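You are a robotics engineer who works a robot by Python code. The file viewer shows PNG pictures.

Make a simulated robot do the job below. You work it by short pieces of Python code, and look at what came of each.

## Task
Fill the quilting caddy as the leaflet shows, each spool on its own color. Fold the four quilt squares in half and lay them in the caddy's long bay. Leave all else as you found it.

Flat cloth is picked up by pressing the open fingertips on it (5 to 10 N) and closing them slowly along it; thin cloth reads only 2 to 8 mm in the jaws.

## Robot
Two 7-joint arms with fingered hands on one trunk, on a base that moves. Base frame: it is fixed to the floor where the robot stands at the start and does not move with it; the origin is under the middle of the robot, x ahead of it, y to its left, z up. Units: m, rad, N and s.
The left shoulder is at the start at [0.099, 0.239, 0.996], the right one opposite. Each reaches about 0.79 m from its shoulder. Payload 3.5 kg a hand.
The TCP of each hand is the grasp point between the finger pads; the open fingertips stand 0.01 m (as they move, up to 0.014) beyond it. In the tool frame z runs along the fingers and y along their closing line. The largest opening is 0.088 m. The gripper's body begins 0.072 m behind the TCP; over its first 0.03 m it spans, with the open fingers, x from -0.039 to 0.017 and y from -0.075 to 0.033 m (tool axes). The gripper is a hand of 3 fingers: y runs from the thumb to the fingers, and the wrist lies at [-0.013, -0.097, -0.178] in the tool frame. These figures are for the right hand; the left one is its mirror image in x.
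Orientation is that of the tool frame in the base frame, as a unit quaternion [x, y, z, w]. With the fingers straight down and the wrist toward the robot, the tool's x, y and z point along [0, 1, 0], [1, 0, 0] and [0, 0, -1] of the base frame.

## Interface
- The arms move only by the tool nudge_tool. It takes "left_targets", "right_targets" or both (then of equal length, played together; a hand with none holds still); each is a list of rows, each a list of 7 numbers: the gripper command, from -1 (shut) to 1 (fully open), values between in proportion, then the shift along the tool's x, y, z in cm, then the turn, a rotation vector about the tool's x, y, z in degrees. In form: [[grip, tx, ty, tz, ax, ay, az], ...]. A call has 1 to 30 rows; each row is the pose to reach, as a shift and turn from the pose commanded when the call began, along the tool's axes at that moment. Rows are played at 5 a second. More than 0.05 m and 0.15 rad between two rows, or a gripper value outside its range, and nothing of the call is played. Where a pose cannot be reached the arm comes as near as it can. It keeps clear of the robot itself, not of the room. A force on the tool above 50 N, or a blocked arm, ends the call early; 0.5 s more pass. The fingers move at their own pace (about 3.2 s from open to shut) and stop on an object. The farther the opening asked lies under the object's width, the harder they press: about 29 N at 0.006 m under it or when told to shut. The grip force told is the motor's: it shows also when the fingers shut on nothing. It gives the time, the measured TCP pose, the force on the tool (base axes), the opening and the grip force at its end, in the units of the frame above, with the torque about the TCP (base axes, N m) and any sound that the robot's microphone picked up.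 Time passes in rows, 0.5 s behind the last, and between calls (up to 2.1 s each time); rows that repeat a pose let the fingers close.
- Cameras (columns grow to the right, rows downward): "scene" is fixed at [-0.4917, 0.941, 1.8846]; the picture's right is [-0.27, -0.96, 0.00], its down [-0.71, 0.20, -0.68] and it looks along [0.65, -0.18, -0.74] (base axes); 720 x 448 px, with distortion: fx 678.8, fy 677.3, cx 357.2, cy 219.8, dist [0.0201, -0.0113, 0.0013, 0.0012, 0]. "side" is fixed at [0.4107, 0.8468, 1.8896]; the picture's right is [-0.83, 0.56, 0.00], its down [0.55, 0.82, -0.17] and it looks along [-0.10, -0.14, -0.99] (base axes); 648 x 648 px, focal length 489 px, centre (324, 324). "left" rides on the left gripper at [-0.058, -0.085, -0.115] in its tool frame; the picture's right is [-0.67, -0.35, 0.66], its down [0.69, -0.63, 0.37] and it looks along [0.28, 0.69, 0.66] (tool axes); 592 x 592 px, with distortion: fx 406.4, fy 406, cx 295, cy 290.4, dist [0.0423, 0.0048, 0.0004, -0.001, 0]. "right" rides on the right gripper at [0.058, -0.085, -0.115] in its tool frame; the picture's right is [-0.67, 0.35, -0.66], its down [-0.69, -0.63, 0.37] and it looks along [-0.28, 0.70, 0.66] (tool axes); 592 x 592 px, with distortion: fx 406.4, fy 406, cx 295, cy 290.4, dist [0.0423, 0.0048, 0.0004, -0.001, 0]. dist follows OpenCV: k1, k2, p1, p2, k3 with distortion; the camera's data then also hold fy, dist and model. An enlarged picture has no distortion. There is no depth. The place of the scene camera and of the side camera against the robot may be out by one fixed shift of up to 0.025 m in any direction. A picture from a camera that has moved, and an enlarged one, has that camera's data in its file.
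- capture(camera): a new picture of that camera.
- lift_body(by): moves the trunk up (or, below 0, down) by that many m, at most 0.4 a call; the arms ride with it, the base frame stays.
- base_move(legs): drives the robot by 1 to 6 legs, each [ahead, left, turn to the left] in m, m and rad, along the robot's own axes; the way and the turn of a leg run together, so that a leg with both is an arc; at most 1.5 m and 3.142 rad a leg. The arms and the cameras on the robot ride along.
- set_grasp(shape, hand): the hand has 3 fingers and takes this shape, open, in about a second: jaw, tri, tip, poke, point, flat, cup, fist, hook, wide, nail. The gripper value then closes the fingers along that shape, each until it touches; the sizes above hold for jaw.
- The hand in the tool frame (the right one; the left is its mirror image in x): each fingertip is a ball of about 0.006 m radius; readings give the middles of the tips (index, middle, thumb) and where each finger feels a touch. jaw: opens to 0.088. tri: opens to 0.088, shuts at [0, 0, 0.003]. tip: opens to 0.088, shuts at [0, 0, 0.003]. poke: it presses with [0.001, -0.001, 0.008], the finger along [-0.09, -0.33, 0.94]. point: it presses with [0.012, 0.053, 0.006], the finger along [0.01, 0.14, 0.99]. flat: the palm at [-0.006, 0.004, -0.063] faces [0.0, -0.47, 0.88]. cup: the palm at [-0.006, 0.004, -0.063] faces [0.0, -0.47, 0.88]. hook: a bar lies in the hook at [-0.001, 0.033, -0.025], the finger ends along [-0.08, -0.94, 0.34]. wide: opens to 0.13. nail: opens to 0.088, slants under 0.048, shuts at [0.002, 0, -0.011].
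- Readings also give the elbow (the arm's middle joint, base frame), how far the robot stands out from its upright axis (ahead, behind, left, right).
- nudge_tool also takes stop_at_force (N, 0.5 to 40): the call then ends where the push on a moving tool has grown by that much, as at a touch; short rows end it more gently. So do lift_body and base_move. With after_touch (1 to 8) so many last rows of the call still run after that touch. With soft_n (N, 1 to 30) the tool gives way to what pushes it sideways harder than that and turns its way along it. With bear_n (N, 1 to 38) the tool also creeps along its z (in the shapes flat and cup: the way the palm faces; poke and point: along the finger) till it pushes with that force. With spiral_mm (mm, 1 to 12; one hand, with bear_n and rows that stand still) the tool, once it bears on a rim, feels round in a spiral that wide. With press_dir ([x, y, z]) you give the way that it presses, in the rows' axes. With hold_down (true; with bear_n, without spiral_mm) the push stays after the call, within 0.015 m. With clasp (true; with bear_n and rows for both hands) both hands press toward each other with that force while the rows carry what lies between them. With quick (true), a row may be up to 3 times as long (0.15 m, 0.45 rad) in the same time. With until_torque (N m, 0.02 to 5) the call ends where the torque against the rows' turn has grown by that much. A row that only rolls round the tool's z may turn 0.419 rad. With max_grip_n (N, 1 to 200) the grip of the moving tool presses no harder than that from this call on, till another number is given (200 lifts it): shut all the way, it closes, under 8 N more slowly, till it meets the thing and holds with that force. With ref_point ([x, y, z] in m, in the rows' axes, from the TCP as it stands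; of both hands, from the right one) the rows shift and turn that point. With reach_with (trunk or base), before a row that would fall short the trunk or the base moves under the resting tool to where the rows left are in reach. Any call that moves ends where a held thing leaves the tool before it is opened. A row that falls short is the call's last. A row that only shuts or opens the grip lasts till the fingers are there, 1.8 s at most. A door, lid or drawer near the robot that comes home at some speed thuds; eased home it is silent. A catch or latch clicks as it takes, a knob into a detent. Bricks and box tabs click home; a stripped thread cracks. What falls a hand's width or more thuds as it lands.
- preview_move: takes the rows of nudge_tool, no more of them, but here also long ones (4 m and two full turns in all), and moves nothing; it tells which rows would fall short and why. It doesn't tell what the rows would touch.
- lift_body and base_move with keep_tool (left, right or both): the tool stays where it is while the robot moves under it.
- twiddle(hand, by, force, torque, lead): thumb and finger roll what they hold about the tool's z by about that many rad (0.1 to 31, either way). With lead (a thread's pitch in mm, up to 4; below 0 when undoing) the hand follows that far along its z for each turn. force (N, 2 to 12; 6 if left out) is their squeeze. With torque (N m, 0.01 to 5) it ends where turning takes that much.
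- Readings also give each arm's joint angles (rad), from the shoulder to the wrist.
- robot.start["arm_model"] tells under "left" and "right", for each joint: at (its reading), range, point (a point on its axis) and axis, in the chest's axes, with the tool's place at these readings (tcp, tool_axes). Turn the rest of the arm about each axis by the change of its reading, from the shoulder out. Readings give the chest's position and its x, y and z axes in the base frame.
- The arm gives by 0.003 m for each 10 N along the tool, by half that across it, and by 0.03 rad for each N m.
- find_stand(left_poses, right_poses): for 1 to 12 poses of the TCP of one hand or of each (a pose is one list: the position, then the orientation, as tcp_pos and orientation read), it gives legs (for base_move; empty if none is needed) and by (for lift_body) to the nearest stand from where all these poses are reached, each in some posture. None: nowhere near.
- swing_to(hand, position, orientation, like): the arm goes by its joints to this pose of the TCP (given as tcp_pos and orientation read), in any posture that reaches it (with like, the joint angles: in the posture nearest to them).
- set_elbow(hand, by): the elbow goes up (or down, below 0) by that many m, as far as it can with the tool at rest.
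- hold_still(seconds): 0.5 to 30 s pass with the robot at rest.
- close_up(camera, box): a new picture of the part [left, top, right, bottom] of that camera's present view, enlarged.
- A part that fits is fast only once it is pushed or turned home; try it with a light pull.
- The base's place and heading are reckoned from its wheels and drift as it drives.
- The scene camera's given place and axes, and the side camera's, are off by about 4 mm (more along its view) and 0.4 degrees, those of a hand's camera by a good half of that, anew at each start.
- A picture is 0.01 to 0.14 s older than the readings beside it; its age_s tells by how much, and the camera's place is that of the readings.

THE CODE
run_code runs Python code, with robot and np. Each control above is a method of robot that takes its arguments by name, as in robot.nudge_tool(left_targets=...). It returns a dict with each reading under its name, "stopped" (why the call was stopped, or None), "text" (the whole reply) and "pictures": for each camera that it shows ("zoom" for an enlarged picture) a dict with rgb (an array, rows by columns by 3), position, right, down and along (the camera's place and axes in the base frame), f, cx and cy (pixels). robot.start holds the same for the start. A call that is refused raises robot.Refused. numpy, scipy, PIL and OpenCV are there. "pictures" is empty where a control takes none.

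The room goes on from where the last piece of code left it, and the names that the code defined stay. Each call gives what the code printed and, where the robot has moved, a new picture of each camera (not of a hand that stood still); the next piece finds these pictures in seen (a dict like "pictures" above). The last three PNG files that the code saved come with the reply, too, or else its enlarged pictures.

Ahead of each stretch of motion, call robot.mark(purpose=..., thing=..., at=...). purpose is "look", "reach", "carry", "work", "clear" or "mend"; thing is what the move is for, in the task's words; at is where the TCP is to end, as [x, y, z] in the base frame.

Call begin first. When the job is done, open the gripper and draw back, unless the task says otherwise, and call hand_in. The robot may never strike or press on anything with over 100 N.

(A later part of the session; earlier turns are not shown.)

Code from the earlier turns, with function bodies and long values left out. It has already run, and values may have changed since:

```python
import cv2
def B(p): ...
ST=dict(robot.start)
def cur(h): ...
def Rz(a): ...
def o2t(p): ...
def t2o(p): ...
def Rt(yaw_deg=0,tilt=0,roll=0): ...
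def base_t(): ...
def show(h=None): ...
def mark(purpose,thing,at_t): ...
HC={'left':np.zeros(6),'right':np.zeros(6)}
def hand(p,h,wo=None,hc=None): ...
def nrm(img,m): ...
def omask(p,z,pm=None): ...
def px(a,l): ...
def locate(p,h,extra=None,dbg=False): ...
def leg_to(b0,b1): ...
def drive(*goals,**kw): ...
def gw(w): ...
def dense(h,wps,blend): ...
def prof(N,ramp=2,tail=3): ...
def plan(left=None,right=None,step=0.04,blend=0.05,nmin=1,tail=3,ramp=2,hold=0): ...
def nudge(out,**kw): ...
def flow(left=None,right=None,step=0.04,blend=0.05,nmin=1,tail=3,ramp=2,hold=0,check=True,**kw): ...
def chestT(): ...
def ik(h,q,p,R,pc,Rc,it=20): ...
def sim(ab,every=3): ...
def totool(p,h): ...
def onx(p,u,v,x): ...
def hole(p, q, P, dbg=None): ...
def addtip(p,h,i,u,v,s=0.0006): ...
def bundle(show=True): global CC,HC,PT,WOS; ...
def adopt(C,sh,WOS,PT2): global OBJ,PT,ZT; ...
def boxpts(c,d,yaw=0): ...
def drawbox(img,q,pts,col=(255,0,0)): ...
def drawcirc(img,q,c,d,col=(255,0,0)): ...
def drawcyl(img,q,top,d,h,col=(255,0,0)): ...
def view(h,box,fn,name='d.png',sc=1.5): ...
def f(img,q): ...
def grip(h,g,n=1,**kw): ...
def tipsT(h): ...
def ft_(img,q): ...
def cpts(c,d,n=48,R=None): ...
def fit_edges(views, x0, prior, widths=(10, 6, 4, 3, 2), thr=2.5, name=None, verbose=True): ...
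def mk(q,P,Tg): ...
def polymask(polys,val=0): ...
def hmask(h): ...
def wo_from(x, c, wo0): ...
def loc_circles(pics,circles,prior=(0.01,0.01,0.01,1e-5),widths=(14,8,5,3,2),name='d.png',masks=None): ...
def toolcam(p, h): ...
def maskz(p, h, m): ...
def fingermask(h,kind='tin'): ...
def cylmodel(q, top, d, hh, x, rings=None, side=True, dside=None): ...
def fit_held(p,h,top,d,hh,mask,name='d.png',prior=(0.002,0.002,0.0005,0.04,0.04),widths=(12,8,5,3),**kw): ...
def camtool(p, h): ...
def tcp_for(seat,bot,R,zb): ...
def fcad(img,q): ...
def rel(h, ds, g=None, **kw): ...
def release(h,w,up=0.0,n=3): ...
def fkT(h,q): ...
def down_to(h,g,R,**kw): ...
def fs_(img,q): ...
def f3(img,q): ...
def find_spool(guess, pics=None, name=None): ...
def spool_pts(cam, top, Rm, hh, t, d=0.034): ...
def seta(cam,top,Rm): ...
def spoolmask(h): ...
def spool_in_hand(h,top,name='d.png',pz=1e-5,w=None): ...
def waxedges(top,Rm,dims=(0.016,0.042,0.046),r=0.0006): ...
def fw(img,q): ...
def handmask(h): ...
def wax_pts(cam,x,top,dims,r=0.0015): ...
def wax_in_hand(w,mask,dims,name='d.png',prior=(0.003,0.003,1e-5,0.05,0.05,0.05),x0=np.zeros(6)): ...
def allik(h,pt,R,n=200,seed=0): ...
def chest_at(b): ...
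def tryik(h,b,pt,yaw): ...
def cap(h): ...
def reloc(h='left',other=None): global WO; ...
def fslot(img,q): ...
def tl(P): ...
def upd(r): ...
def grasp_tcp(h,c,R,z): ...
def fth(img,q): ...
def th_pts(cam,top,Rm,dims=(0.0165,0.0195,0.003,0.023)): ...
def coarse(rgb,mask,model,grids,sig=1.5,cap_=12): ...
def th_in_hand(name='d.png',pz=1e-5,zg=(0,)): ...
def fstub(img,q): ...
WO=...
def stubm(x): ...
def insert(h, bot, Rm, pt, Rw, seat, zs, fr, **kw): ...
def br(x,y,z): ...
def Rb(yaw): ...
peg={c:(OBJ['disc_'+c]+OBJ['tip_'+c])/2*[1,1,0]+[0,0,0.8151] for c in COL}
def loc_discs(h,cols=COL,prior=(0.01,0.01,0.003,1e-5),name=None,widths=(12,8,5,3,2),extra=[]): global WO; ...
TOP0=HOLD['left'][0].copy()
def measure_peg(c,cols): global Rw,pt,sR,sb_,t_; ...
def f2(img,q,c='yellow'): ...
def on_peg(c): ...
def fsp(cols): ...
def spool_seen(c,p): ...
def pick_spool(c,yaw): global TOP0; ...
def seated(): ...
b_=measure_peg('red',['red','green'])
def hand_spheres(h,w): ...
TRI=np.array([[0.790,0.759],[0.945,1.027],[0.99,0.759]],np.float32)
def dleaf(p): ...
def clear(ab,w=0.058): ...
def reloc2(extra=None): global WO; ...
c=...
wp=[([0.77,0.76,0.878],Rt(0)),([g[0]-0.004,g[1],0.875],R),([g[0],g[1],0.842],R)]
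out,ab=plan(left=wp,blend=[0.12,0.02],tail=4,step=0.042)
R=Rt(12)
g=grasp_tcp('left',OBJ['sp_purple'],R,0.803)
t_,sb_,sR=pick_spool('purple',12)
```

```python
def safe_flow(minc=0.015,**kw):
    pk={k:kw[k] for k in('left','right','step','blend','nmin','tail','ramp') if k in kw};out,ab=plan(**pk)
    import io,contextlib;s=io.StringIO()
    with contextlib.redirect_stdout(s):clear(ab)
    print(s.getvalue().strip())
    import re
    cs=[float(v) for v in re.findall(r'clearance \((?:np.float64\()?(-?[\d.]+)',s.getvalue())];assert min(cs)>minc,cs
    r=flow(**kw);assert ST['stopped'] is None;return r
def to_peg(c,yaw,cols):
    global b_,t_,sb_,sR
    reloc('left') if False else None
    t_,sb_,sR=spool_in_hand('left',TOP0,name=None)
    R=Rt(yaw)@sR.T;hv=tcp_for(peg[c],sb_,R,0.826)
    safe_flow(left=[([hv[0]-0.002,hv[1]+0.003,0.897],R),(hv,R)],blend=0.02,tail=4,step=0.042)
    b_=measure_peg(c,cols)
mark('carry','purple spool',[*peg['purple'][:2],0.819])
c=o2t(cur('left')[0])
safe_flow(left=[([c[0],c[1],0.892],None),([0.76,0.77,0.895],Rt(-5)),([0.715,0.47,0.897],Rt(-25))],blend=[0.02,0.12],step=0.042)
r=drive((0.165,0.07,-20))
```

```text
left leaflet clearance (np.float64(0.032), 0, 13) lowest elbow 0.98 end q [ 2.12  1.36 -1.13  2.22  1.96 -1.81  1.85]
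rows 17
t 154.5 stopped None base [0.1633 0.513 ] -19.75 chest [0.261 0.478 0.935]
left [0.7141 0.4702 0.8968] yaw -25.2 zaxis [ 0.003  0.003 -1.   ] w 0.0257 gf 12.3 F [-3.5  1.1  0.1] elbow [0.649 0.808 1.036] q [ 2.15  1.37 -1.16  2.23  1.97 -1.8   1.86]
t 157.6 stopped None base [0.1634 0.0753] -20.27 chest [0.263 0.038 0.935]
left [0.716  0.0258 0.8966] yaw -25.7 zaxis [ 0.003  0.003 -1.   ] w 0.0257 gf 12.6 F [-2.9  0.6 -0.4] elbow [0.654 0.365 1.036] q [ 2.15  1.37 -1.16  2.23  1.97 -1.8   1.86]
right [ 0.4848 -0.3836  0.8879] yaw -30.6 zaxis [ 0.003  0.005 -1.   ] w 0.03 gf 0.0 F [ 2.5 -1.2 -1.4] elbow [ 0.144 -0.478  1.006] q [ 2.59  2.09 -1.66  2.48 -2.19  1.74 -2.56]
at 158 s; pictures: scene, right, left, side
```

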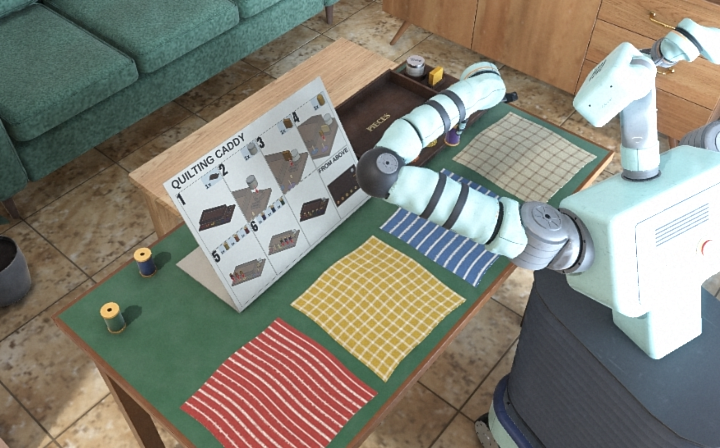

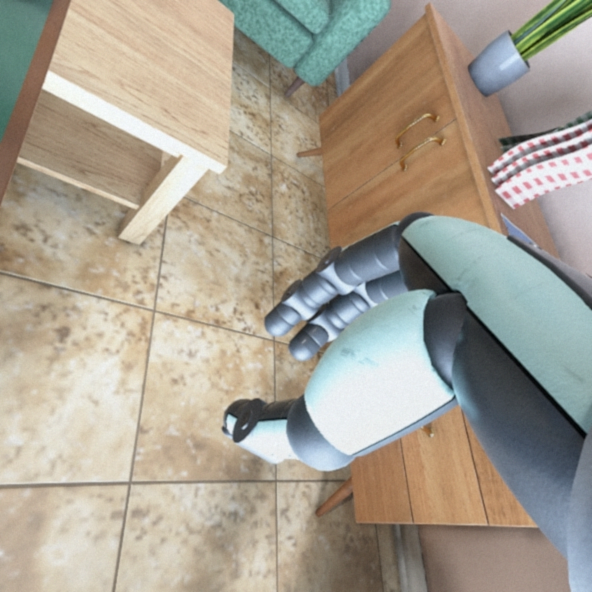

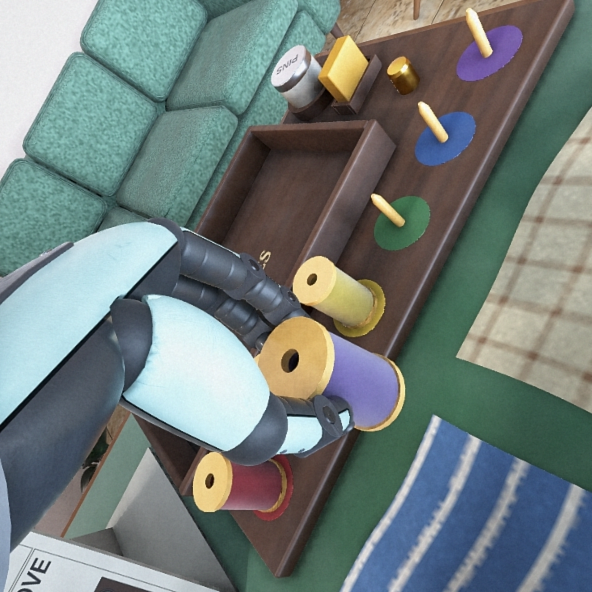

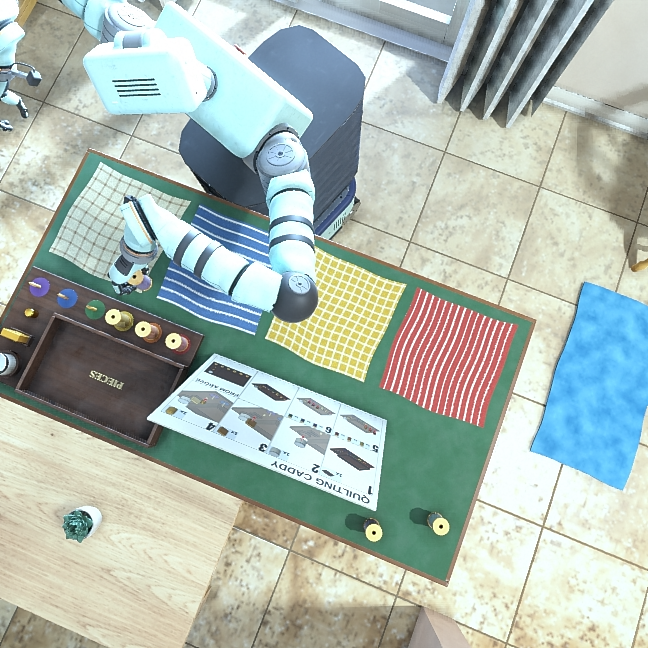

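```python
reloc('left')
loc_discs('left',['green','blue','purple'],prior=(0.01,0.01,0.004,1e-5),widths=(8,5,3,2))
to_peg('purple',-40,['purple','blue'])
```

```text
left corr 0.98 n 5621 at [ 0.703 -0.017] shift vs WO mm [-0.4 -2.2] dth deg 0.39
edges 138 of 144 median px 0.46 inliers 134
at [ 0.807 -0.161] dA dL mm [-0.4  0.9] dth deg 0.07 dz mm -0.0
edges 114 of 142 median px 0.26 inliers 110
top [-0.0004  0.0009 -0.0107] bottom [-0.0007  0.0004  0.0443] tilt deg [ 0.4 -0.3]
left leaflet clearance (np.float64(0.158), 4, 15) lowest elbow 0.98 end q [ 2.12  0.5  -1.14  1.11  1.63 -1.55  1.2 ]
rows 10
t 160.0 stopped None base [0.1617 0.0697] -19.75 chest [0.261 0.033 0.935]
left [ 0.8065 -0.2323  0.8701] yaw -40.0 zaxis [ 0.011 -0.002 -1.   ] w 0.0257 gf 11.4 F [-1.   0.2  1.2] elbow [0.67  0.116 0.987] q [ 2.13  0.5  -1.14  1.12  1.63 -1.56  1.21]
edges 55 of 96 median px 0.27 inliers 53
at [ 0.807 -0.197] dA dL mm [ 1.3 -0.4] dth deg 0.26 dz mm -0.0
edges 114 of 142 median px 0.25 inliers 109
top [-0.0004  0.0009 -0.0107] bottom [-0.0008  0.0004  0.0443] tilt deg [ 0.5 -0.3]
spool bottom [ 0.8074 -0.2337  0.8251] peg [ 0.8074 -0.2333  0.8151] axis [-0.    -0.001 -1.   ]
at 160 s; pictures: scene, left, side, d.png, d1.png
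```

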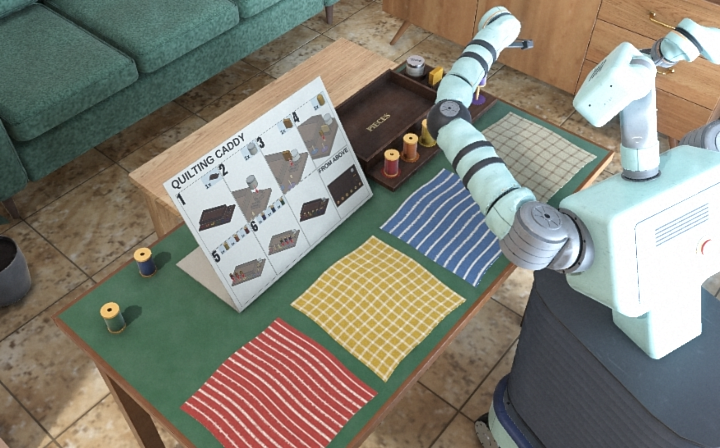

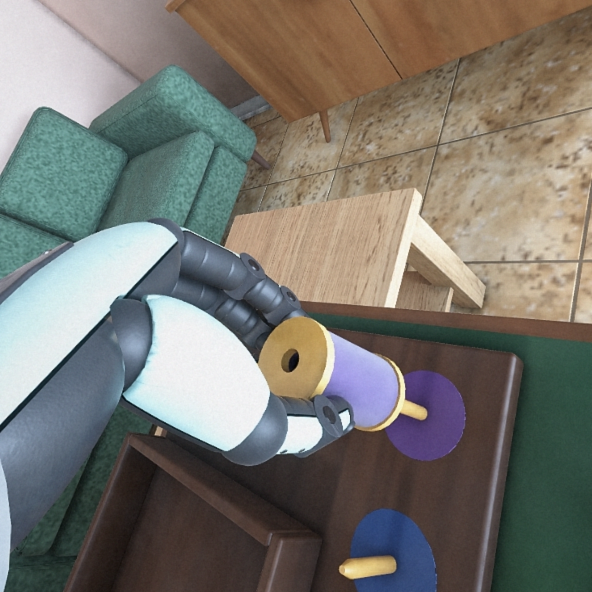

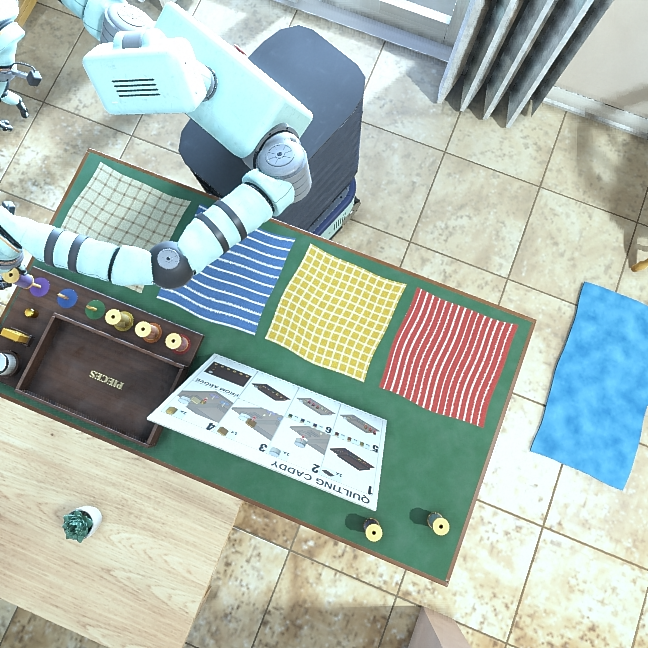

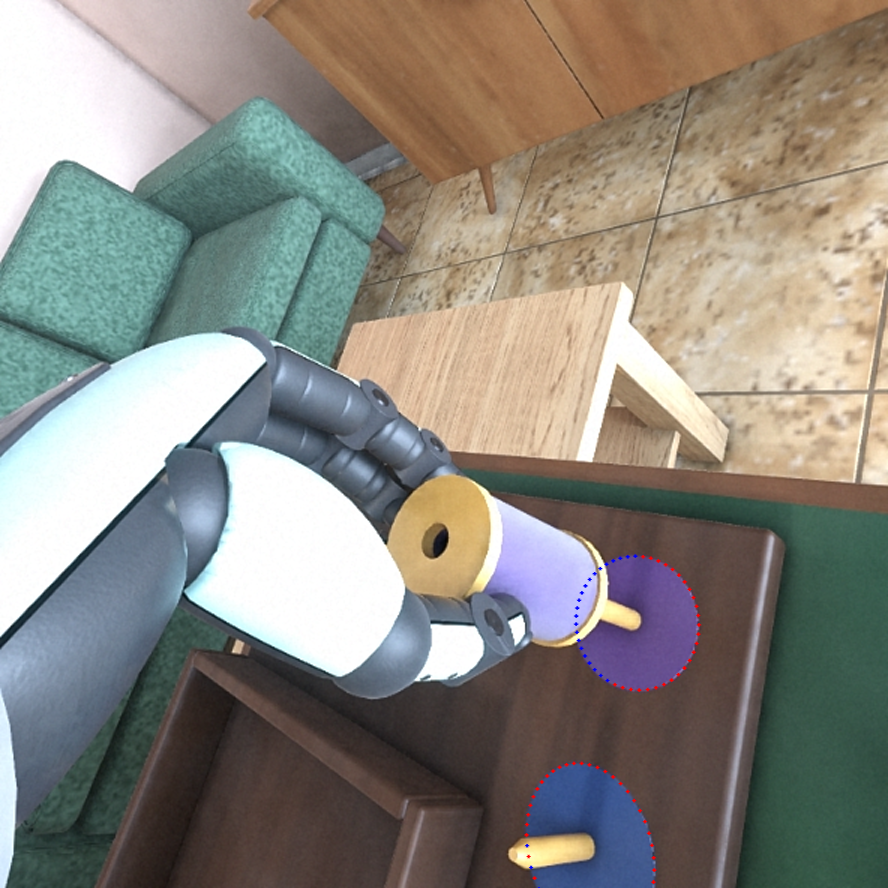

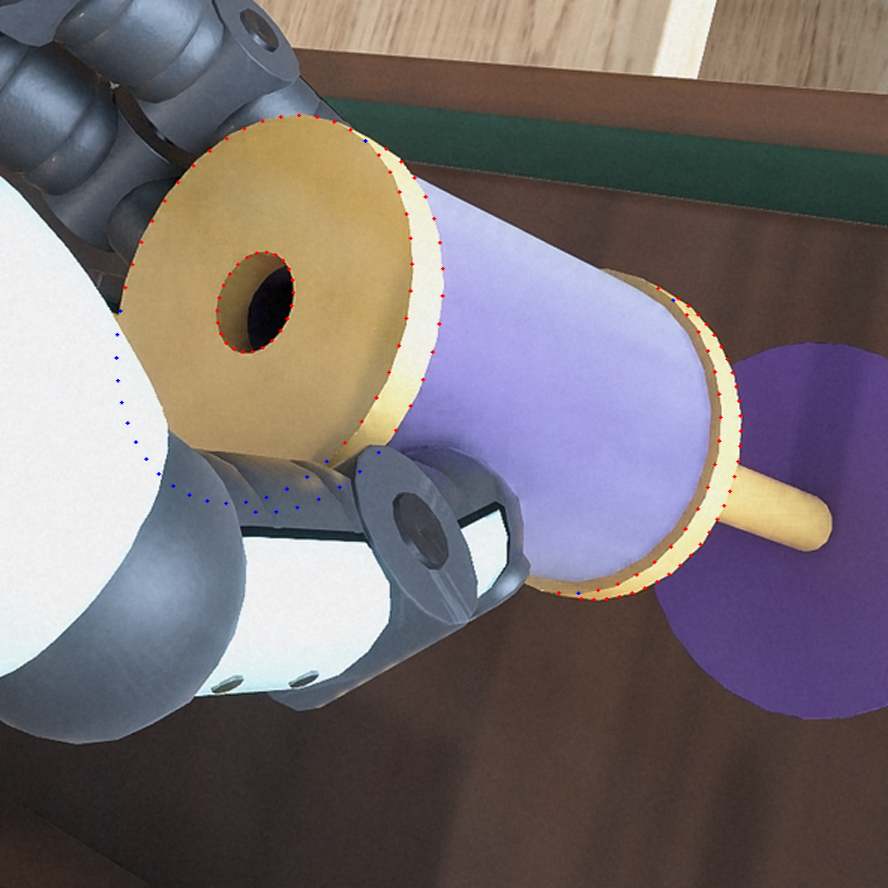

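```python
def seat_and_go(c,nxt,stand,yaw_next):
    on_peg(c);assert seated()
    p=o2t(cur('left')[0]);b=base_t();via=[0.72,b[1]+0.03,0.882];mark('clear',c+' spool',via)
    release('left',0.049)
    safe_flow(left=[([p[0],p[1],0.88],None),(via,Rt(yaw_next),gw(0.058))],blend=0.022,step=0.042)
    mark('reach',nxt+' spool',[*OBJ['sp_'+nxt][:2],0.803]);drive(stand)
seat_and_go('purple','blue',(0.167,0.55,-20),-33)
reloc2();print(find_spool(OBJ['sp_blue'])-OBJ['sp_blue'])
for yaw in(-33,-42):
    R=Rt(yaw);g=grasp_tcp('left',OBJ['sp_blue'],R,0.803)
    out,ab=plan(left=[([0.77,0.735,0.878],R),([g[0]-0.03,g[1]+0.04,0.875],R),([g[0],g[1],0.86],R),(g,R)],blend=[0.08,0.03,0.02],tail=4,step=0.042);print(robot.preview_move(**out)['text']);clear(ab)
```

```text
t 162.8 stopped None base [0.1618 0.0664] -19.49 chest [0.261 0.03  0.935]
left [ 0.8078 -0.2326  0.8196] yaw -39.8 zaxis [ 0.011 -0.004 -1.   ] w 0.0257 gf 11.7 F [ 1.1 -0.2  3. ] elbow [0.676 0.121 0.958] q [ 2.04  0.5  -1.17  1.18  1.53 -1.48  1.24]
bottom now [ 0.8073 -0.2335  0.7746]
edges 114 of 142 median px 0.30 inliers 98
top [-0.0001  0.0013 -0.0107] bottom [-0.0003  0.0006  0.0443] tilt deg [ 0.6 -0.3]
bottom z 0.7746269502596199
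left leaflet clearance (np.float64(0.143), 11, 4) lowest elbow 0.96 end q [ 1.87  1.68 -0.96  2.32  1.94 -1.53  1.41]
rows 12
t 167.3 stopped None base [0.1618 0.0664] -19.49 chest [0.261 0.031 0.935]
left [0.7203 0.097  0.8834] yaw -33.0 zaxis [ 0.004  0.001 -1.   ] w 0.0573 gf 0.0 F [-0.7  2.2  1.2] elbow [0.595 0.441 1.017] q [ 1.91  1.68 -0.98  2.33  1.95 -1.55  1.42]
t 170.2 stopped None base [0.1664 0.5379] -20.35 chest [0.262 0.501 0.935]
left [0.7226 0.5589 0.8833] yaw -34.0 zaxis [ 0.004  0.001 -1.   ] w 0.0573 gf 0.2 F [-1.2  0.4  0.2] elbow [0.604 0.907 1.017] q [ 1.91  1.68 -0.98  2.33  1.95 -1.55  1.42]
right [0.4836 0.0789 0.8879] yaw -30.8 zaxis [ 0.003  0.005 -1.   ] w 0.03 gf 0.1 F [ 1.   2.4 -0.6] elbow [ 0.143 -0.014  1.007] q [ 2.59  2.08 -1.66  2.48 -2.19  1.74 -2.56]
left corr 0.97 n 6546 at [0.707 0.489] shift vs WO mm [2.  8.2] dth deg -0.08
right corr 0.98 n 17488 at [0.635 0.064] shift vs WO mm [0.8 7.3] dth deg -0.08
WO [0.011  0.0019 0.0377] [ 0.1685  0.547  -0.3568]
edges 96 of 96 median px 0.24 inliers 95
[ 0.0003 -0.0001  0.    ]
every row is in reach
left fingertips at the last pose, as now bent (base frame): [[0.529, 1.101, 0.799], [0.53, 1.115, 0.8], [0.459, 1.107, 0.801]]
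left leaflet clearance (np.float64(0.022), 12, 13) lowest elbow 0.96 end q [ 1.73  1.33 -1.12  1.03  2.02 -1.18  0.2 ]
every row is in reach
left fingertips at the last pose, as now bent (base frame): [[0.527, 1.096, 0.799], [0.531, 1.109, 0.8], [0.459, 1.113, 0.801]]
left leaflet clearance (np.float64(0.039), 8, 5) lowest elbow 0.96 end q [ 1.74  1.3  -1.13  0.93  2.17 -1.23 -0.05]
at 170 s; pictures: scene, right, left, side, 290_zoom.png, 297_zoom.png
```

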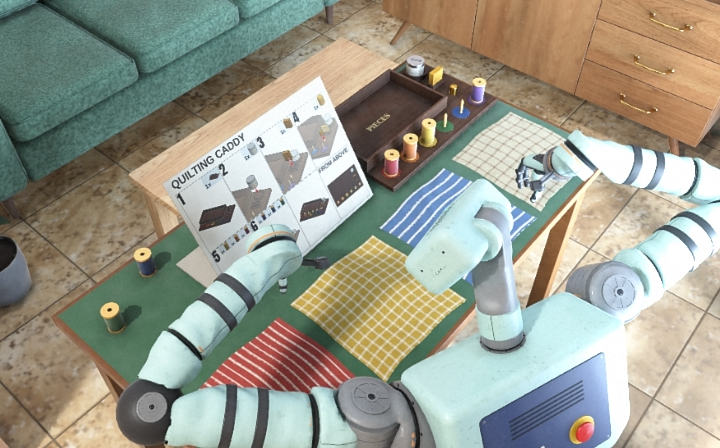

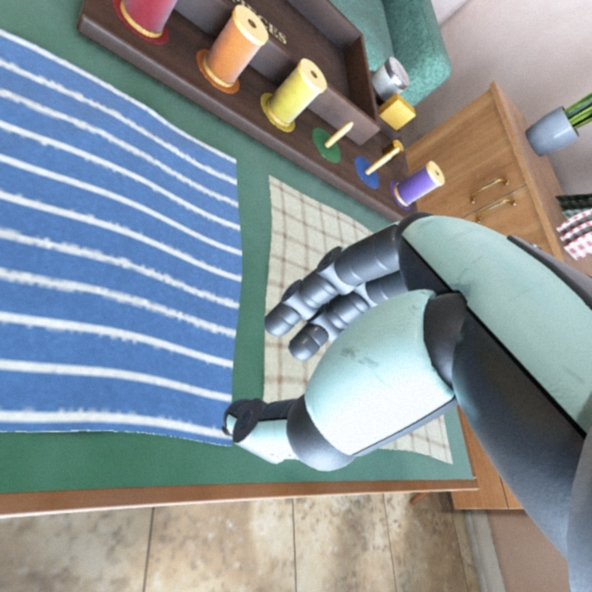

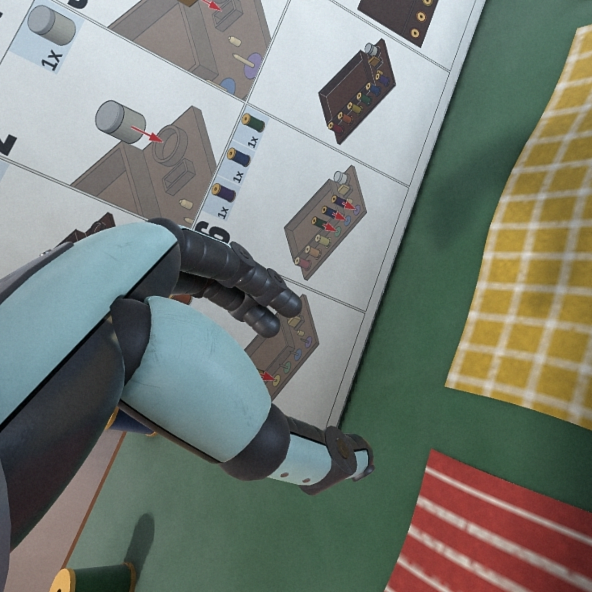

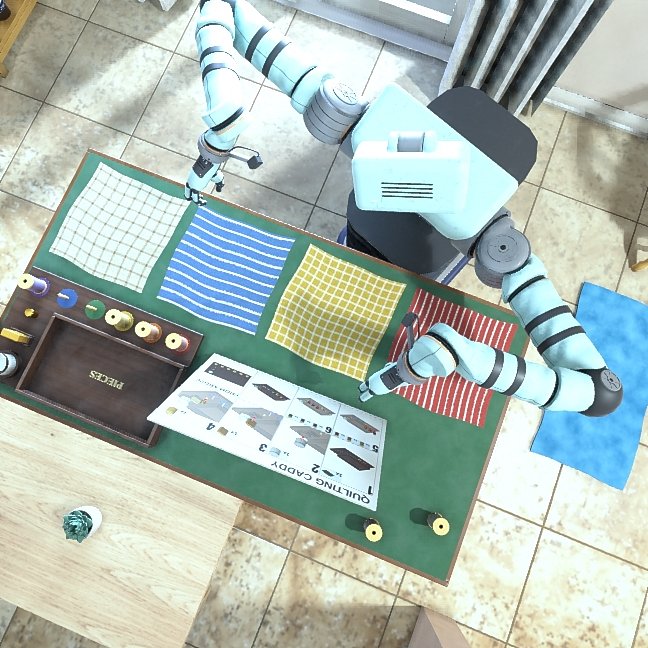

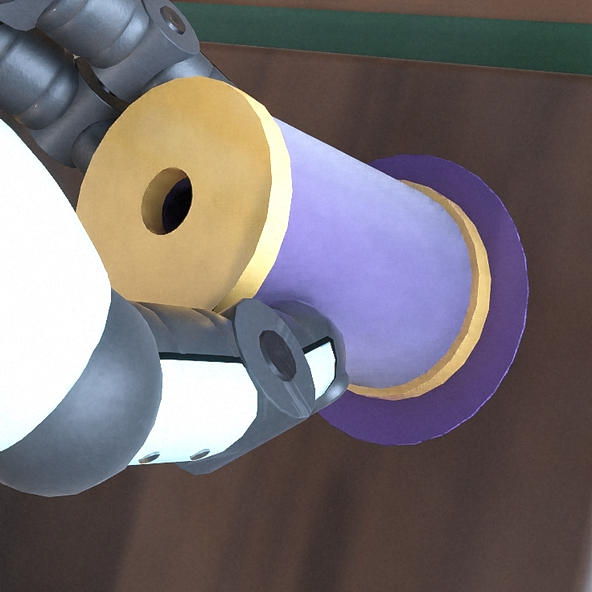

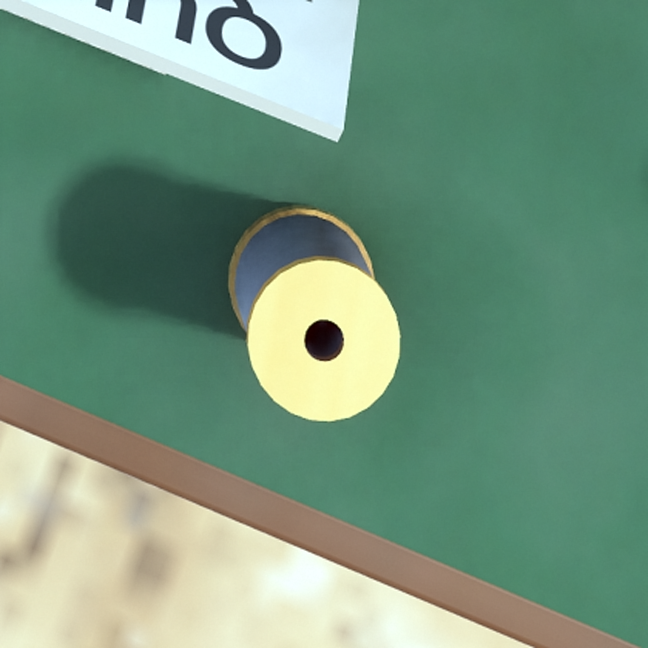

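```python
R=Rt(-42);g=grasp_tcp('left',OBJ['sp_blue'],R,0.803)
safe_flow(left=[([0.77,0.74,0.878],R),([g[0]-0.05,g[1]+0.05,0.875],R),([g[0],g[1],0.865],R),([g[0],g[1],0.842],R)],blend=[0.08,0.04,0.012],tail=5,step=0.04)
t_,sb_,sR=pick_spool('blue',-42)
```

```text
left leaflet clearance (np.float64(0.041), 14, 13) lowest elbow 0.97 end q [ 1.83  1.3  -1.14  0.89  2.2  -1.33 -0.01]
rows 15
t 173.6 stopped None base [0.1685 0.5466] -20.56 chest [0.265 0.511 0.936]
left [1.0131 0.6779 0.842 ] yaw -41.8 zaxis [-0.002  0.002 -1.   ] w 0.0573 gf 0.1 F [-0.9  1.5  0.2] elbow [0.674 0.834 0.974] q [ 1.83  1.31 -1.13  0.91  2.19 -1.34  0.01]
edges 120 of 142 median px 0.18 inliers 114
blue offset mm [-0.9 -1.2] seen True
t 175.0 stopped None base [0.1685 0.5466] -20.56 chest [0.265 0.511 0.936]
left [1.0119 0.675  0.8038] yaw -41.8 zaxis [-0.002  0.002 -1.   ] w 0.0573 gf 0.1 F [-0.4  1.9  1.3] elbow [0.673 0.841 0.961] q [ 1.77  1.32 -1.17  0.96  2.18 -1.22 -0.02]
edges 101 of 142 median px 0.20 inliers 97
blue offset mm [-0.8 -1.1] seen True
spool in tool [ 0.0016  0.001  -0.0109]
t 177.0 stopped None base [0.1685 0.5466] -20.56 chest [0.265 0.511 0.936]
left [1.012  0.6751 0.8036] yaw -41.8 zaxis [-0.002  0.002 -1.   ] w 0.0257 gf 11.7 F [-0.4  1.9  1.4] elbow [0.673 0.841 0.961] q [ 1.77  1.32 -1.17  0.96  2.18 -1.22 -0.02]
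[[-0.0039, 0.0183, 0.0043], [0.0086, 0.017, 0.0037], [-0.0006, -0.021, 0.0012]]
edges 115 of 142 median px 0.28 inliers 113
top [ 0.001   0.0008 -0.0109] bottom [0.0017 0.0003 0.0441] tilt deg [0.5 0.7]
at 177 s; pictures: scene, left, side, d.png
```

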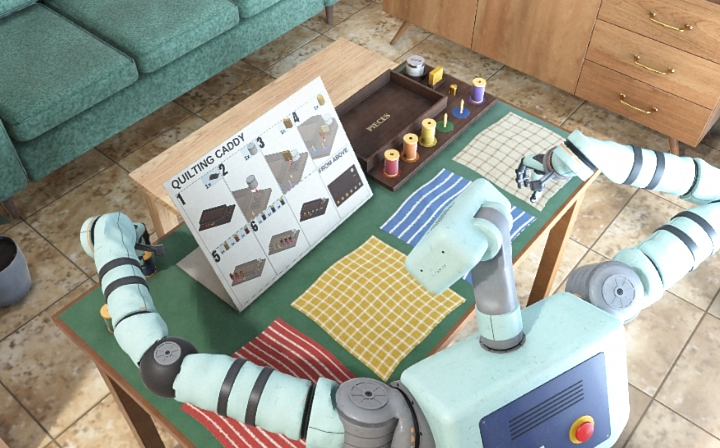

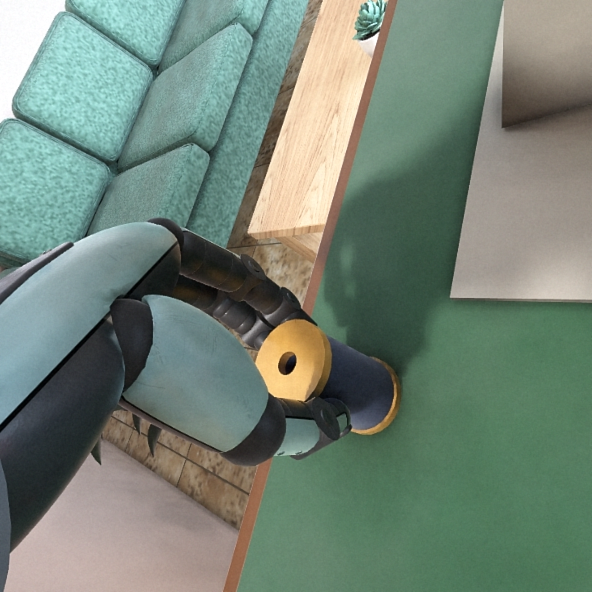

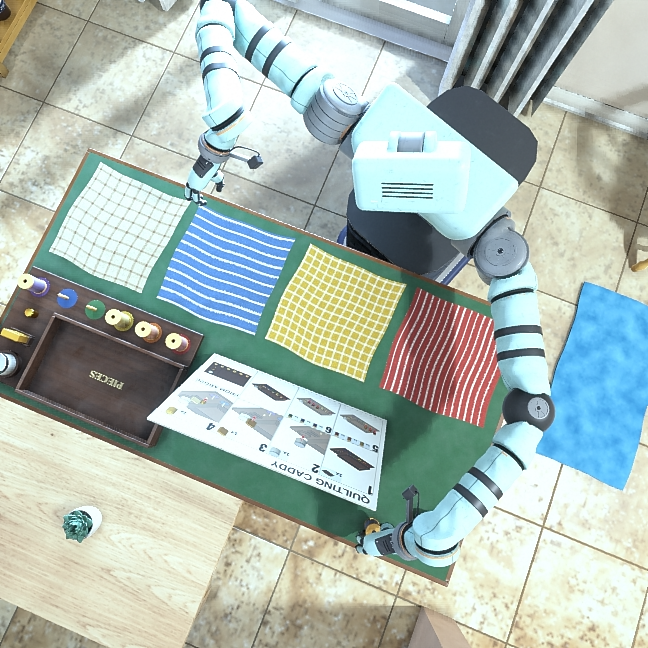

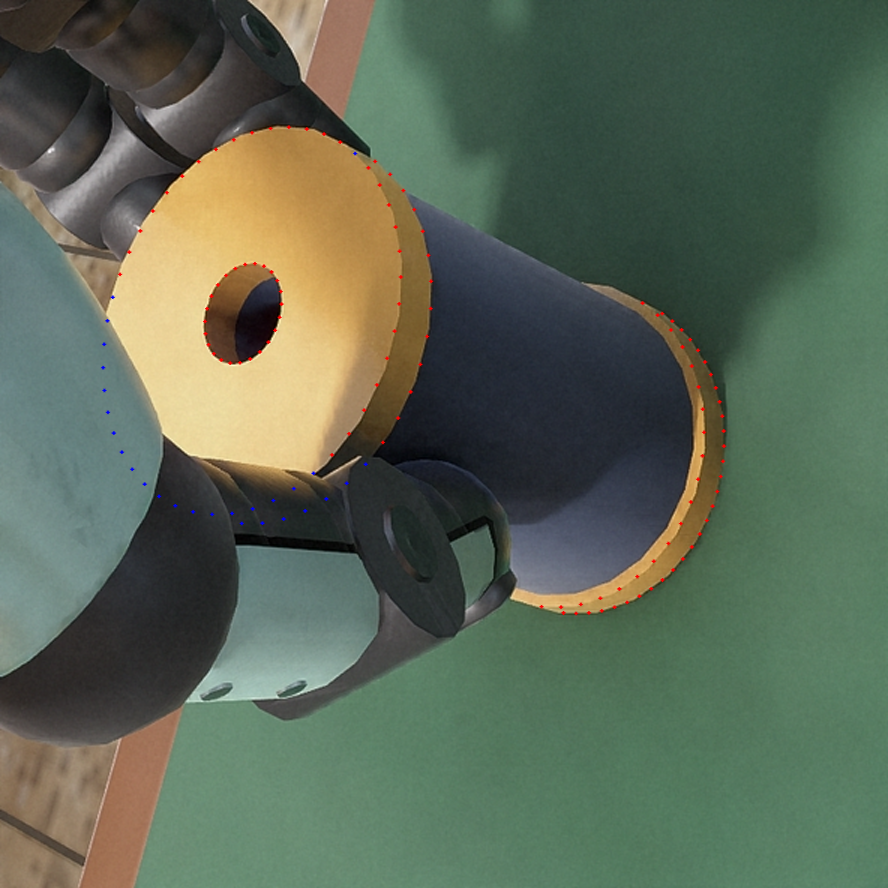

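```python
mark('carry','blue spool',[*peg['blue'][:2],0.819])
c=o2t(cur('left')[0])
safe_flow(left=[([c[0],c[1],0.865],None),([c[0]-0.05,c[1]+0.05,0.885],None),([0.76,0.745,0.895],Rt(-40)),([0.715,0.49,0.897],Rt(-36))],blend=[0.03,0.04,0.1],step=0.042)
r=drive((0.167,0.14,-20))
reloc('left')
loc_discs('left',['green','blue'],prior=(0.01,0.01,0.002,1e-5),widths=(8,5,3,2))
to_peg('blue',-38,['blue','green'])
```

```text
left leaflet clearance (np.float64(0.038), 0, 13) lowest elbow 0.96 end q [ 1.99  1.36 -1.    2.21  1.95 -1.74  1.63]
rows 16
t 181.3 stopped None base [0.1685 0.5466] -20.56 chest [0.264 0.51  0.936]
left [0.714  0.4914 0.8963] yaw -36.3 zaxis [ 0.007 -0.003 -1.   ] w 0.0254 gf 11.7 F [-3.2 -1.6  0.6] elbow [0.66  0.843 1.02 ] q [ 2.03  1.38 -1.04  2.23  1.95 -1.71  1.62]
t 184.2 stopped None base [0.1587 0.1425] -20.27 chest [0.26  0.106 0.936]
left [0.7093 0.0861 0.8961] yaw -36.5 zaxis [ 0.004 -0.001 -1.   ] w 0.0254 gf 12.1 F [-2.   0.6 -0.6] elbow [0.655 0.438 1.02 ] q [ 2.03  1.38 -1.04  2.23  1.95 -1.71  1.62]
right [ 0.4801 -0.3171  0.8878] yaw -30.9 zaxis [ 0.003  0.005 -1.   ] w 0.03 gf 0.0 F [ 1.5 -0.5  0.7] elbow [ 0.138 -0.409  1.008] q [ 2.58  2.08 -1.66  2.48 -2.19  1.73 -2.56]
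left corr 0.98 n 8544 at [ 0.702 -0.011] shift vs WO mm [ 2.9 -0.4] dth deg 0.21
edges 93 of 96 median px 0.49 inliers 92
at [ 0.807 -0.125] dA dL mm [-0.2  1.2] dth deg 0.03 dz mm -0.0
edges 112 of 142 median px 0.26 inliers 109
top [ 0.0009  0.0004 -0.0109] bottom [0.0001 0.0005 0.0441] tilt deg [-0.1 -0.8]
left leaflet clearance (np.float64(0.151), 4, 15) lowest elbow 0.98 end q [ 2.12  0.5  -1.13  1.11  1.62 -1.59  1.25]
rows 10
t 186.6 stopped None base [0.1606 0.141 ] -20.03 chest [0.262 0.104 0.936]
left [ 0.8068 -0.1614  0.8702] yaw -38.1 zaxis [ 0.012  0.014 -1.   ] w 0.0254 gf 12.0 F [-3.   0.9  2.5] elbow [0.671 0.183 0.988] q [ 2.13  0.5  -1.14  1.12  1.63 -1.6   1.26]
edges 56 of 96 median px 0.28 inliers 52
at [ 0.807 -0.125] dA dL mm [ 1.3 -1.2] dth deg 0.41 dz mm -0.0
edges 112 of 142 median px 0.25 inliers 109
top [ 0.0009  0.0004 -0.0109] bottom [0.0001 0.0005 0.0441] tilt deg [-0.1 -0.8]
spool bottom [ 0.8084 -0.1622  0.8255] peg [ 0.8072 -0.1612  0.8151] axis [ 0.004  0.002 -1.   ]
at 187 s; pictures: scene, right, left, side, d.png, d1.png
```

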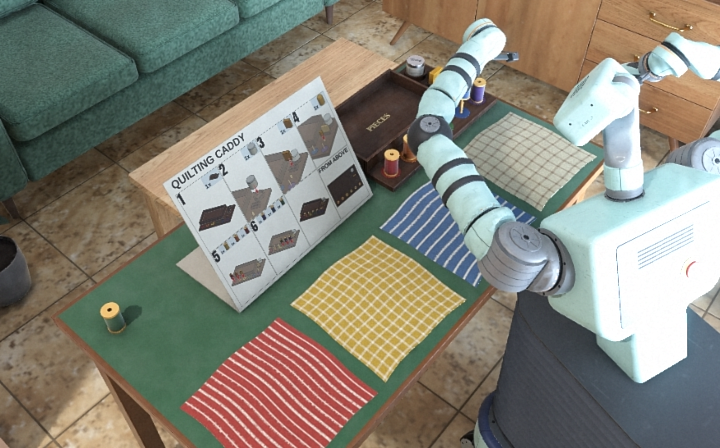

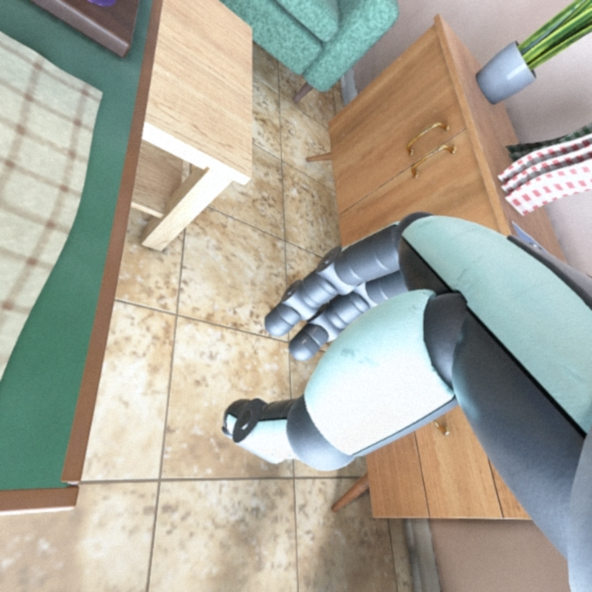

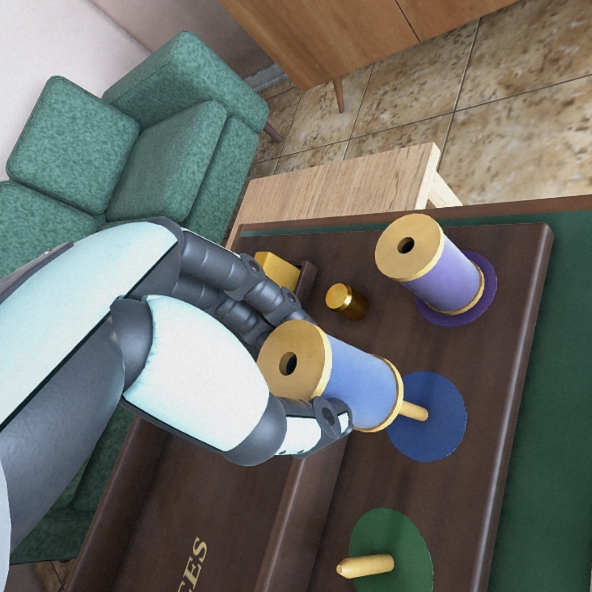

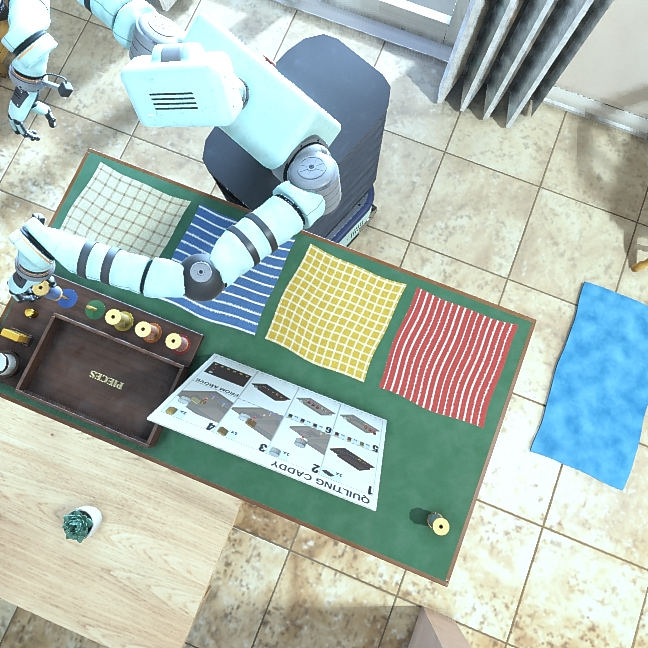

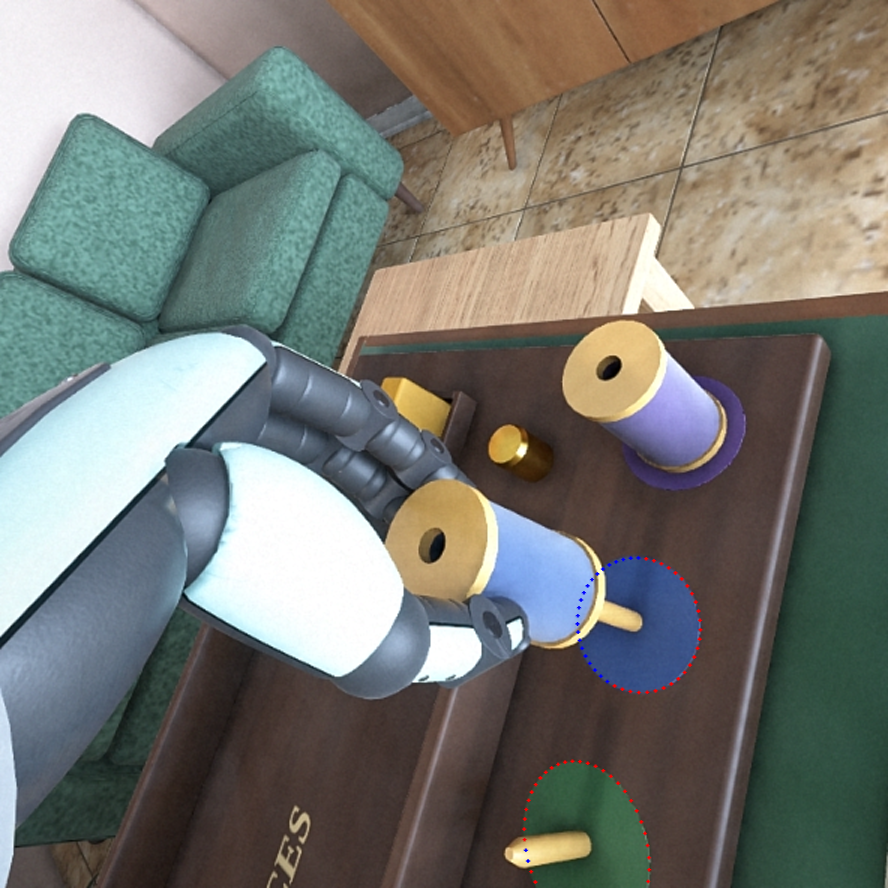

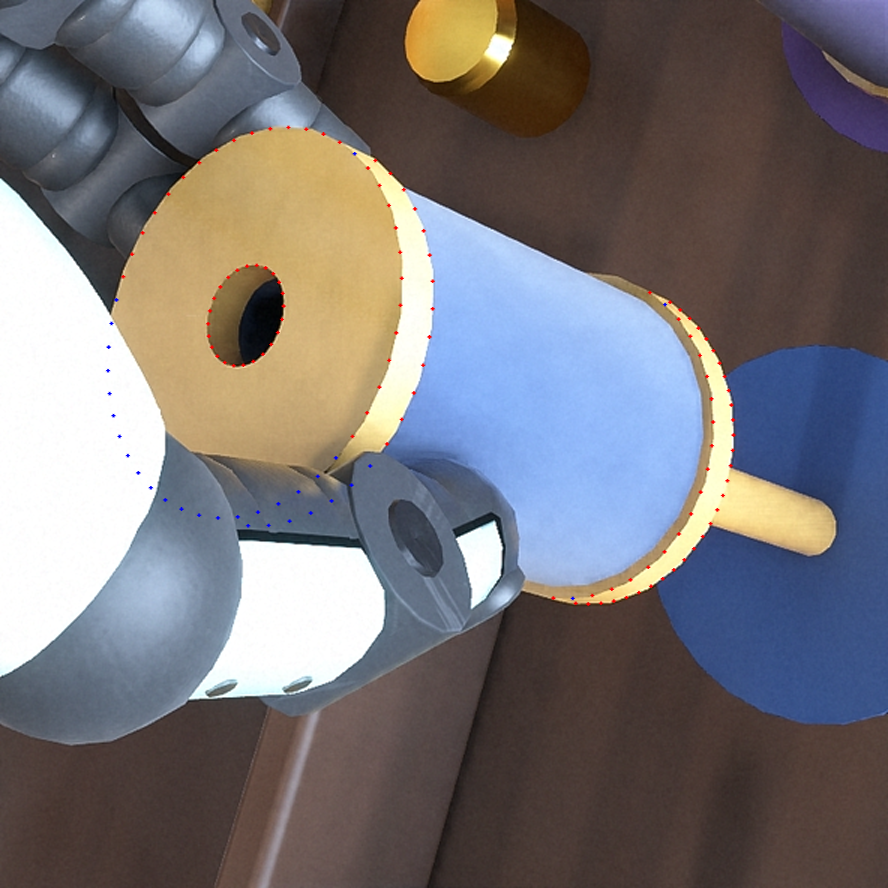

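```python
seat_and_go('blue','green',(0.167,0.46,-20),-15)
reloc2();dgr=find_spool(OBJ['sp_green'])-OBJ['sp_green'];print(dgr);assert np.abs(dgr).max()<0.002
R=Rt(0);g=grasp_tcp('left',OBJ['sp_green'],R,0.803)
safe_flow(left=[([0.77,0.74,0.878],Rt(-5)),([g[0]-0.004,g[1]-0.001,0.875],R),([g[0],g[1],0.842],R)],blend=[0.12,0.02],tail=4,step=0.042)
t_,sb_,sR=pick_spool('green',0)
```

```text
t 189.5 stopped None base [0.16   0.1352] -19.62 chest [0.261 0.099 0.937]
left [ 0.8071 -0.1613  0.8194] yaw -37.7 zaxis [ 0.004  0.009 -1.   ] w 0.0254 gf 11.9 F [-1.7  0.3  3.3] elbow [0.677 0.188 0.959] q [ 2.04  0.5  -1.17  1.19  1.53 -1.52  1.29]
bottom now [ 0.8069 -0.1611  0.7746]
edges 114 of 142 median px 0.45 inliers 100
top [ 0.0007  0.001  -0.0109] bottom [0.0002 0.0009 0.0441] tilt deg [ 0.1 -0.6]
bottom z 0.7746322173377815
left leaflet clearance (np.float64(0.085), 11, 4) lowest elbow 0.96 end q [ 2.02  1.61 -1.1   2.36  1.96 -1.8   1.91]
rows 12
t 194.2 stopped None base [0.16   0.1352] -19.62 chest [0.261 0.1   0.936]
left [0.7194 0.1645 0.8813] yaw -14.9 zaxis [-0.001 -0.003 -1.   ] w 0.0573 gf 0.1 F [-0.6  1.4  0.7] elbow [0.612 0.49  1.029] q [ 2.07  1.6  -1.14  2.36  1.97 -1.81  1.92]
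t 196.7 stopped None base [0.1714 0.4495] -20.3 chest [0.27  0.415 0.936]
left [0.728  0.4748 0.8819] yaw -15.5 zaxis [-0.001 -0.003 -1.   ] w 0.0573 gf 0.0 F [-0.5  2.4 -0.6] elbow [0.625 0.799 1.029] q [ 2.07  1.6  -1.14  2.36  1.97 -1.81  1.93]
right [ 0.491  -0.0072  0.8888] yaw -30.7 zaxis [ 0.003  0.003 -1.   ] w 0.03 gf 0.0 F [ 3.4  0.5 -0.3] elbow [ 0.15  -0.101  1.008] q [ 2.59  2.08 -1.66  2.48 -2.19  1.74 -2.56]
left corr 0.96 n 3654 at [0.707 0.471] shift vs WO mm [2.1 7.5] dth deg -0.22
right corr 0.99 n 16975 at [ 0.634 -0.021] shift vs WO mm [0.5 7.3] dth deg -0.17
WO [0.0141 0.0043 0.0463] [ 0.1734  0.4585 -0.3572]
edges 96 of 96 median px 0.24 inliers 96
[-0.0001  0.      0.    ]
left leaflet clearance (np.float64(0.045), 4, 3) lowest elbow 1.01 end q [ 1.86  1.88 -1.46  1.37  1.95 -1.11  0.64]
rows 14
t 199.9 stopped None base [0.1734 0.4582] -20.46 chest [0.272 0.423 0.936]
left [0.9503 0.8001 0.8424] yaw -0.0 zaxis [ 0.001 -0.002 -1.   ] w 0.0573 gf 0.1 F [0.  1.3 1.4] elbow [0.567 0.866 1.014] q [ 1.84  1.89 -1.42  1.38  1.95 -1.12  0.65]
edges 121 of 142 median px 0.20 inliers 116
green offset mm [-1.7 -0.7] seen True
t 201.4 stopped None base [0.1734 0.4582] -20.46 chest [0.272 0.423 0.936]
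left [0.9486 0.7995 0.8032] yaw -0.0 zaxis [ 0.001 -0.002 -1.   ] w 0.0573 gf 0.2 F [-0.9 -0.1  1.3] elbow [0.566 0.868 1.01 ] q [ 1.76  1.89 -1.46  1.43  1.9  -0.98  0.65]
edges 98 of 142 median px 0.20 inliers 95
green offset mm [-1.6 -0.7] seen True
spool in tool [ 0.0011  0.0015 -0.0113]
t 203.5 stopped None base [0.1734 0.4582] -20.46 chest [0.272 0.423 0.936]
left [0.949  0.7991 0.8029] yaw -0.0 zaxis [ 0.001 -0.002 -1.   ] w 0.0269 gf 8.7 F [0.2 0.5 1.4] elbow [0.567 0.867 1.009] q [ 1.76  1.89 -1.46  1.43  1.9  -0.98  0.65]
[[-0.0047, 0.0187, 0.0032], [0.0084, 0.0184, 0.0022], [0.0006, -0.0206, 0.0021]]
edges 113 of 142 median px 0.45 inliers 102
top [ 0.0018  0.001  -0.0113] bottom [0.0019 0.0005 0.0437] tilt deg [0.6 0.1]
at 203 s; pictures: scene, right, left, side, d.png
```

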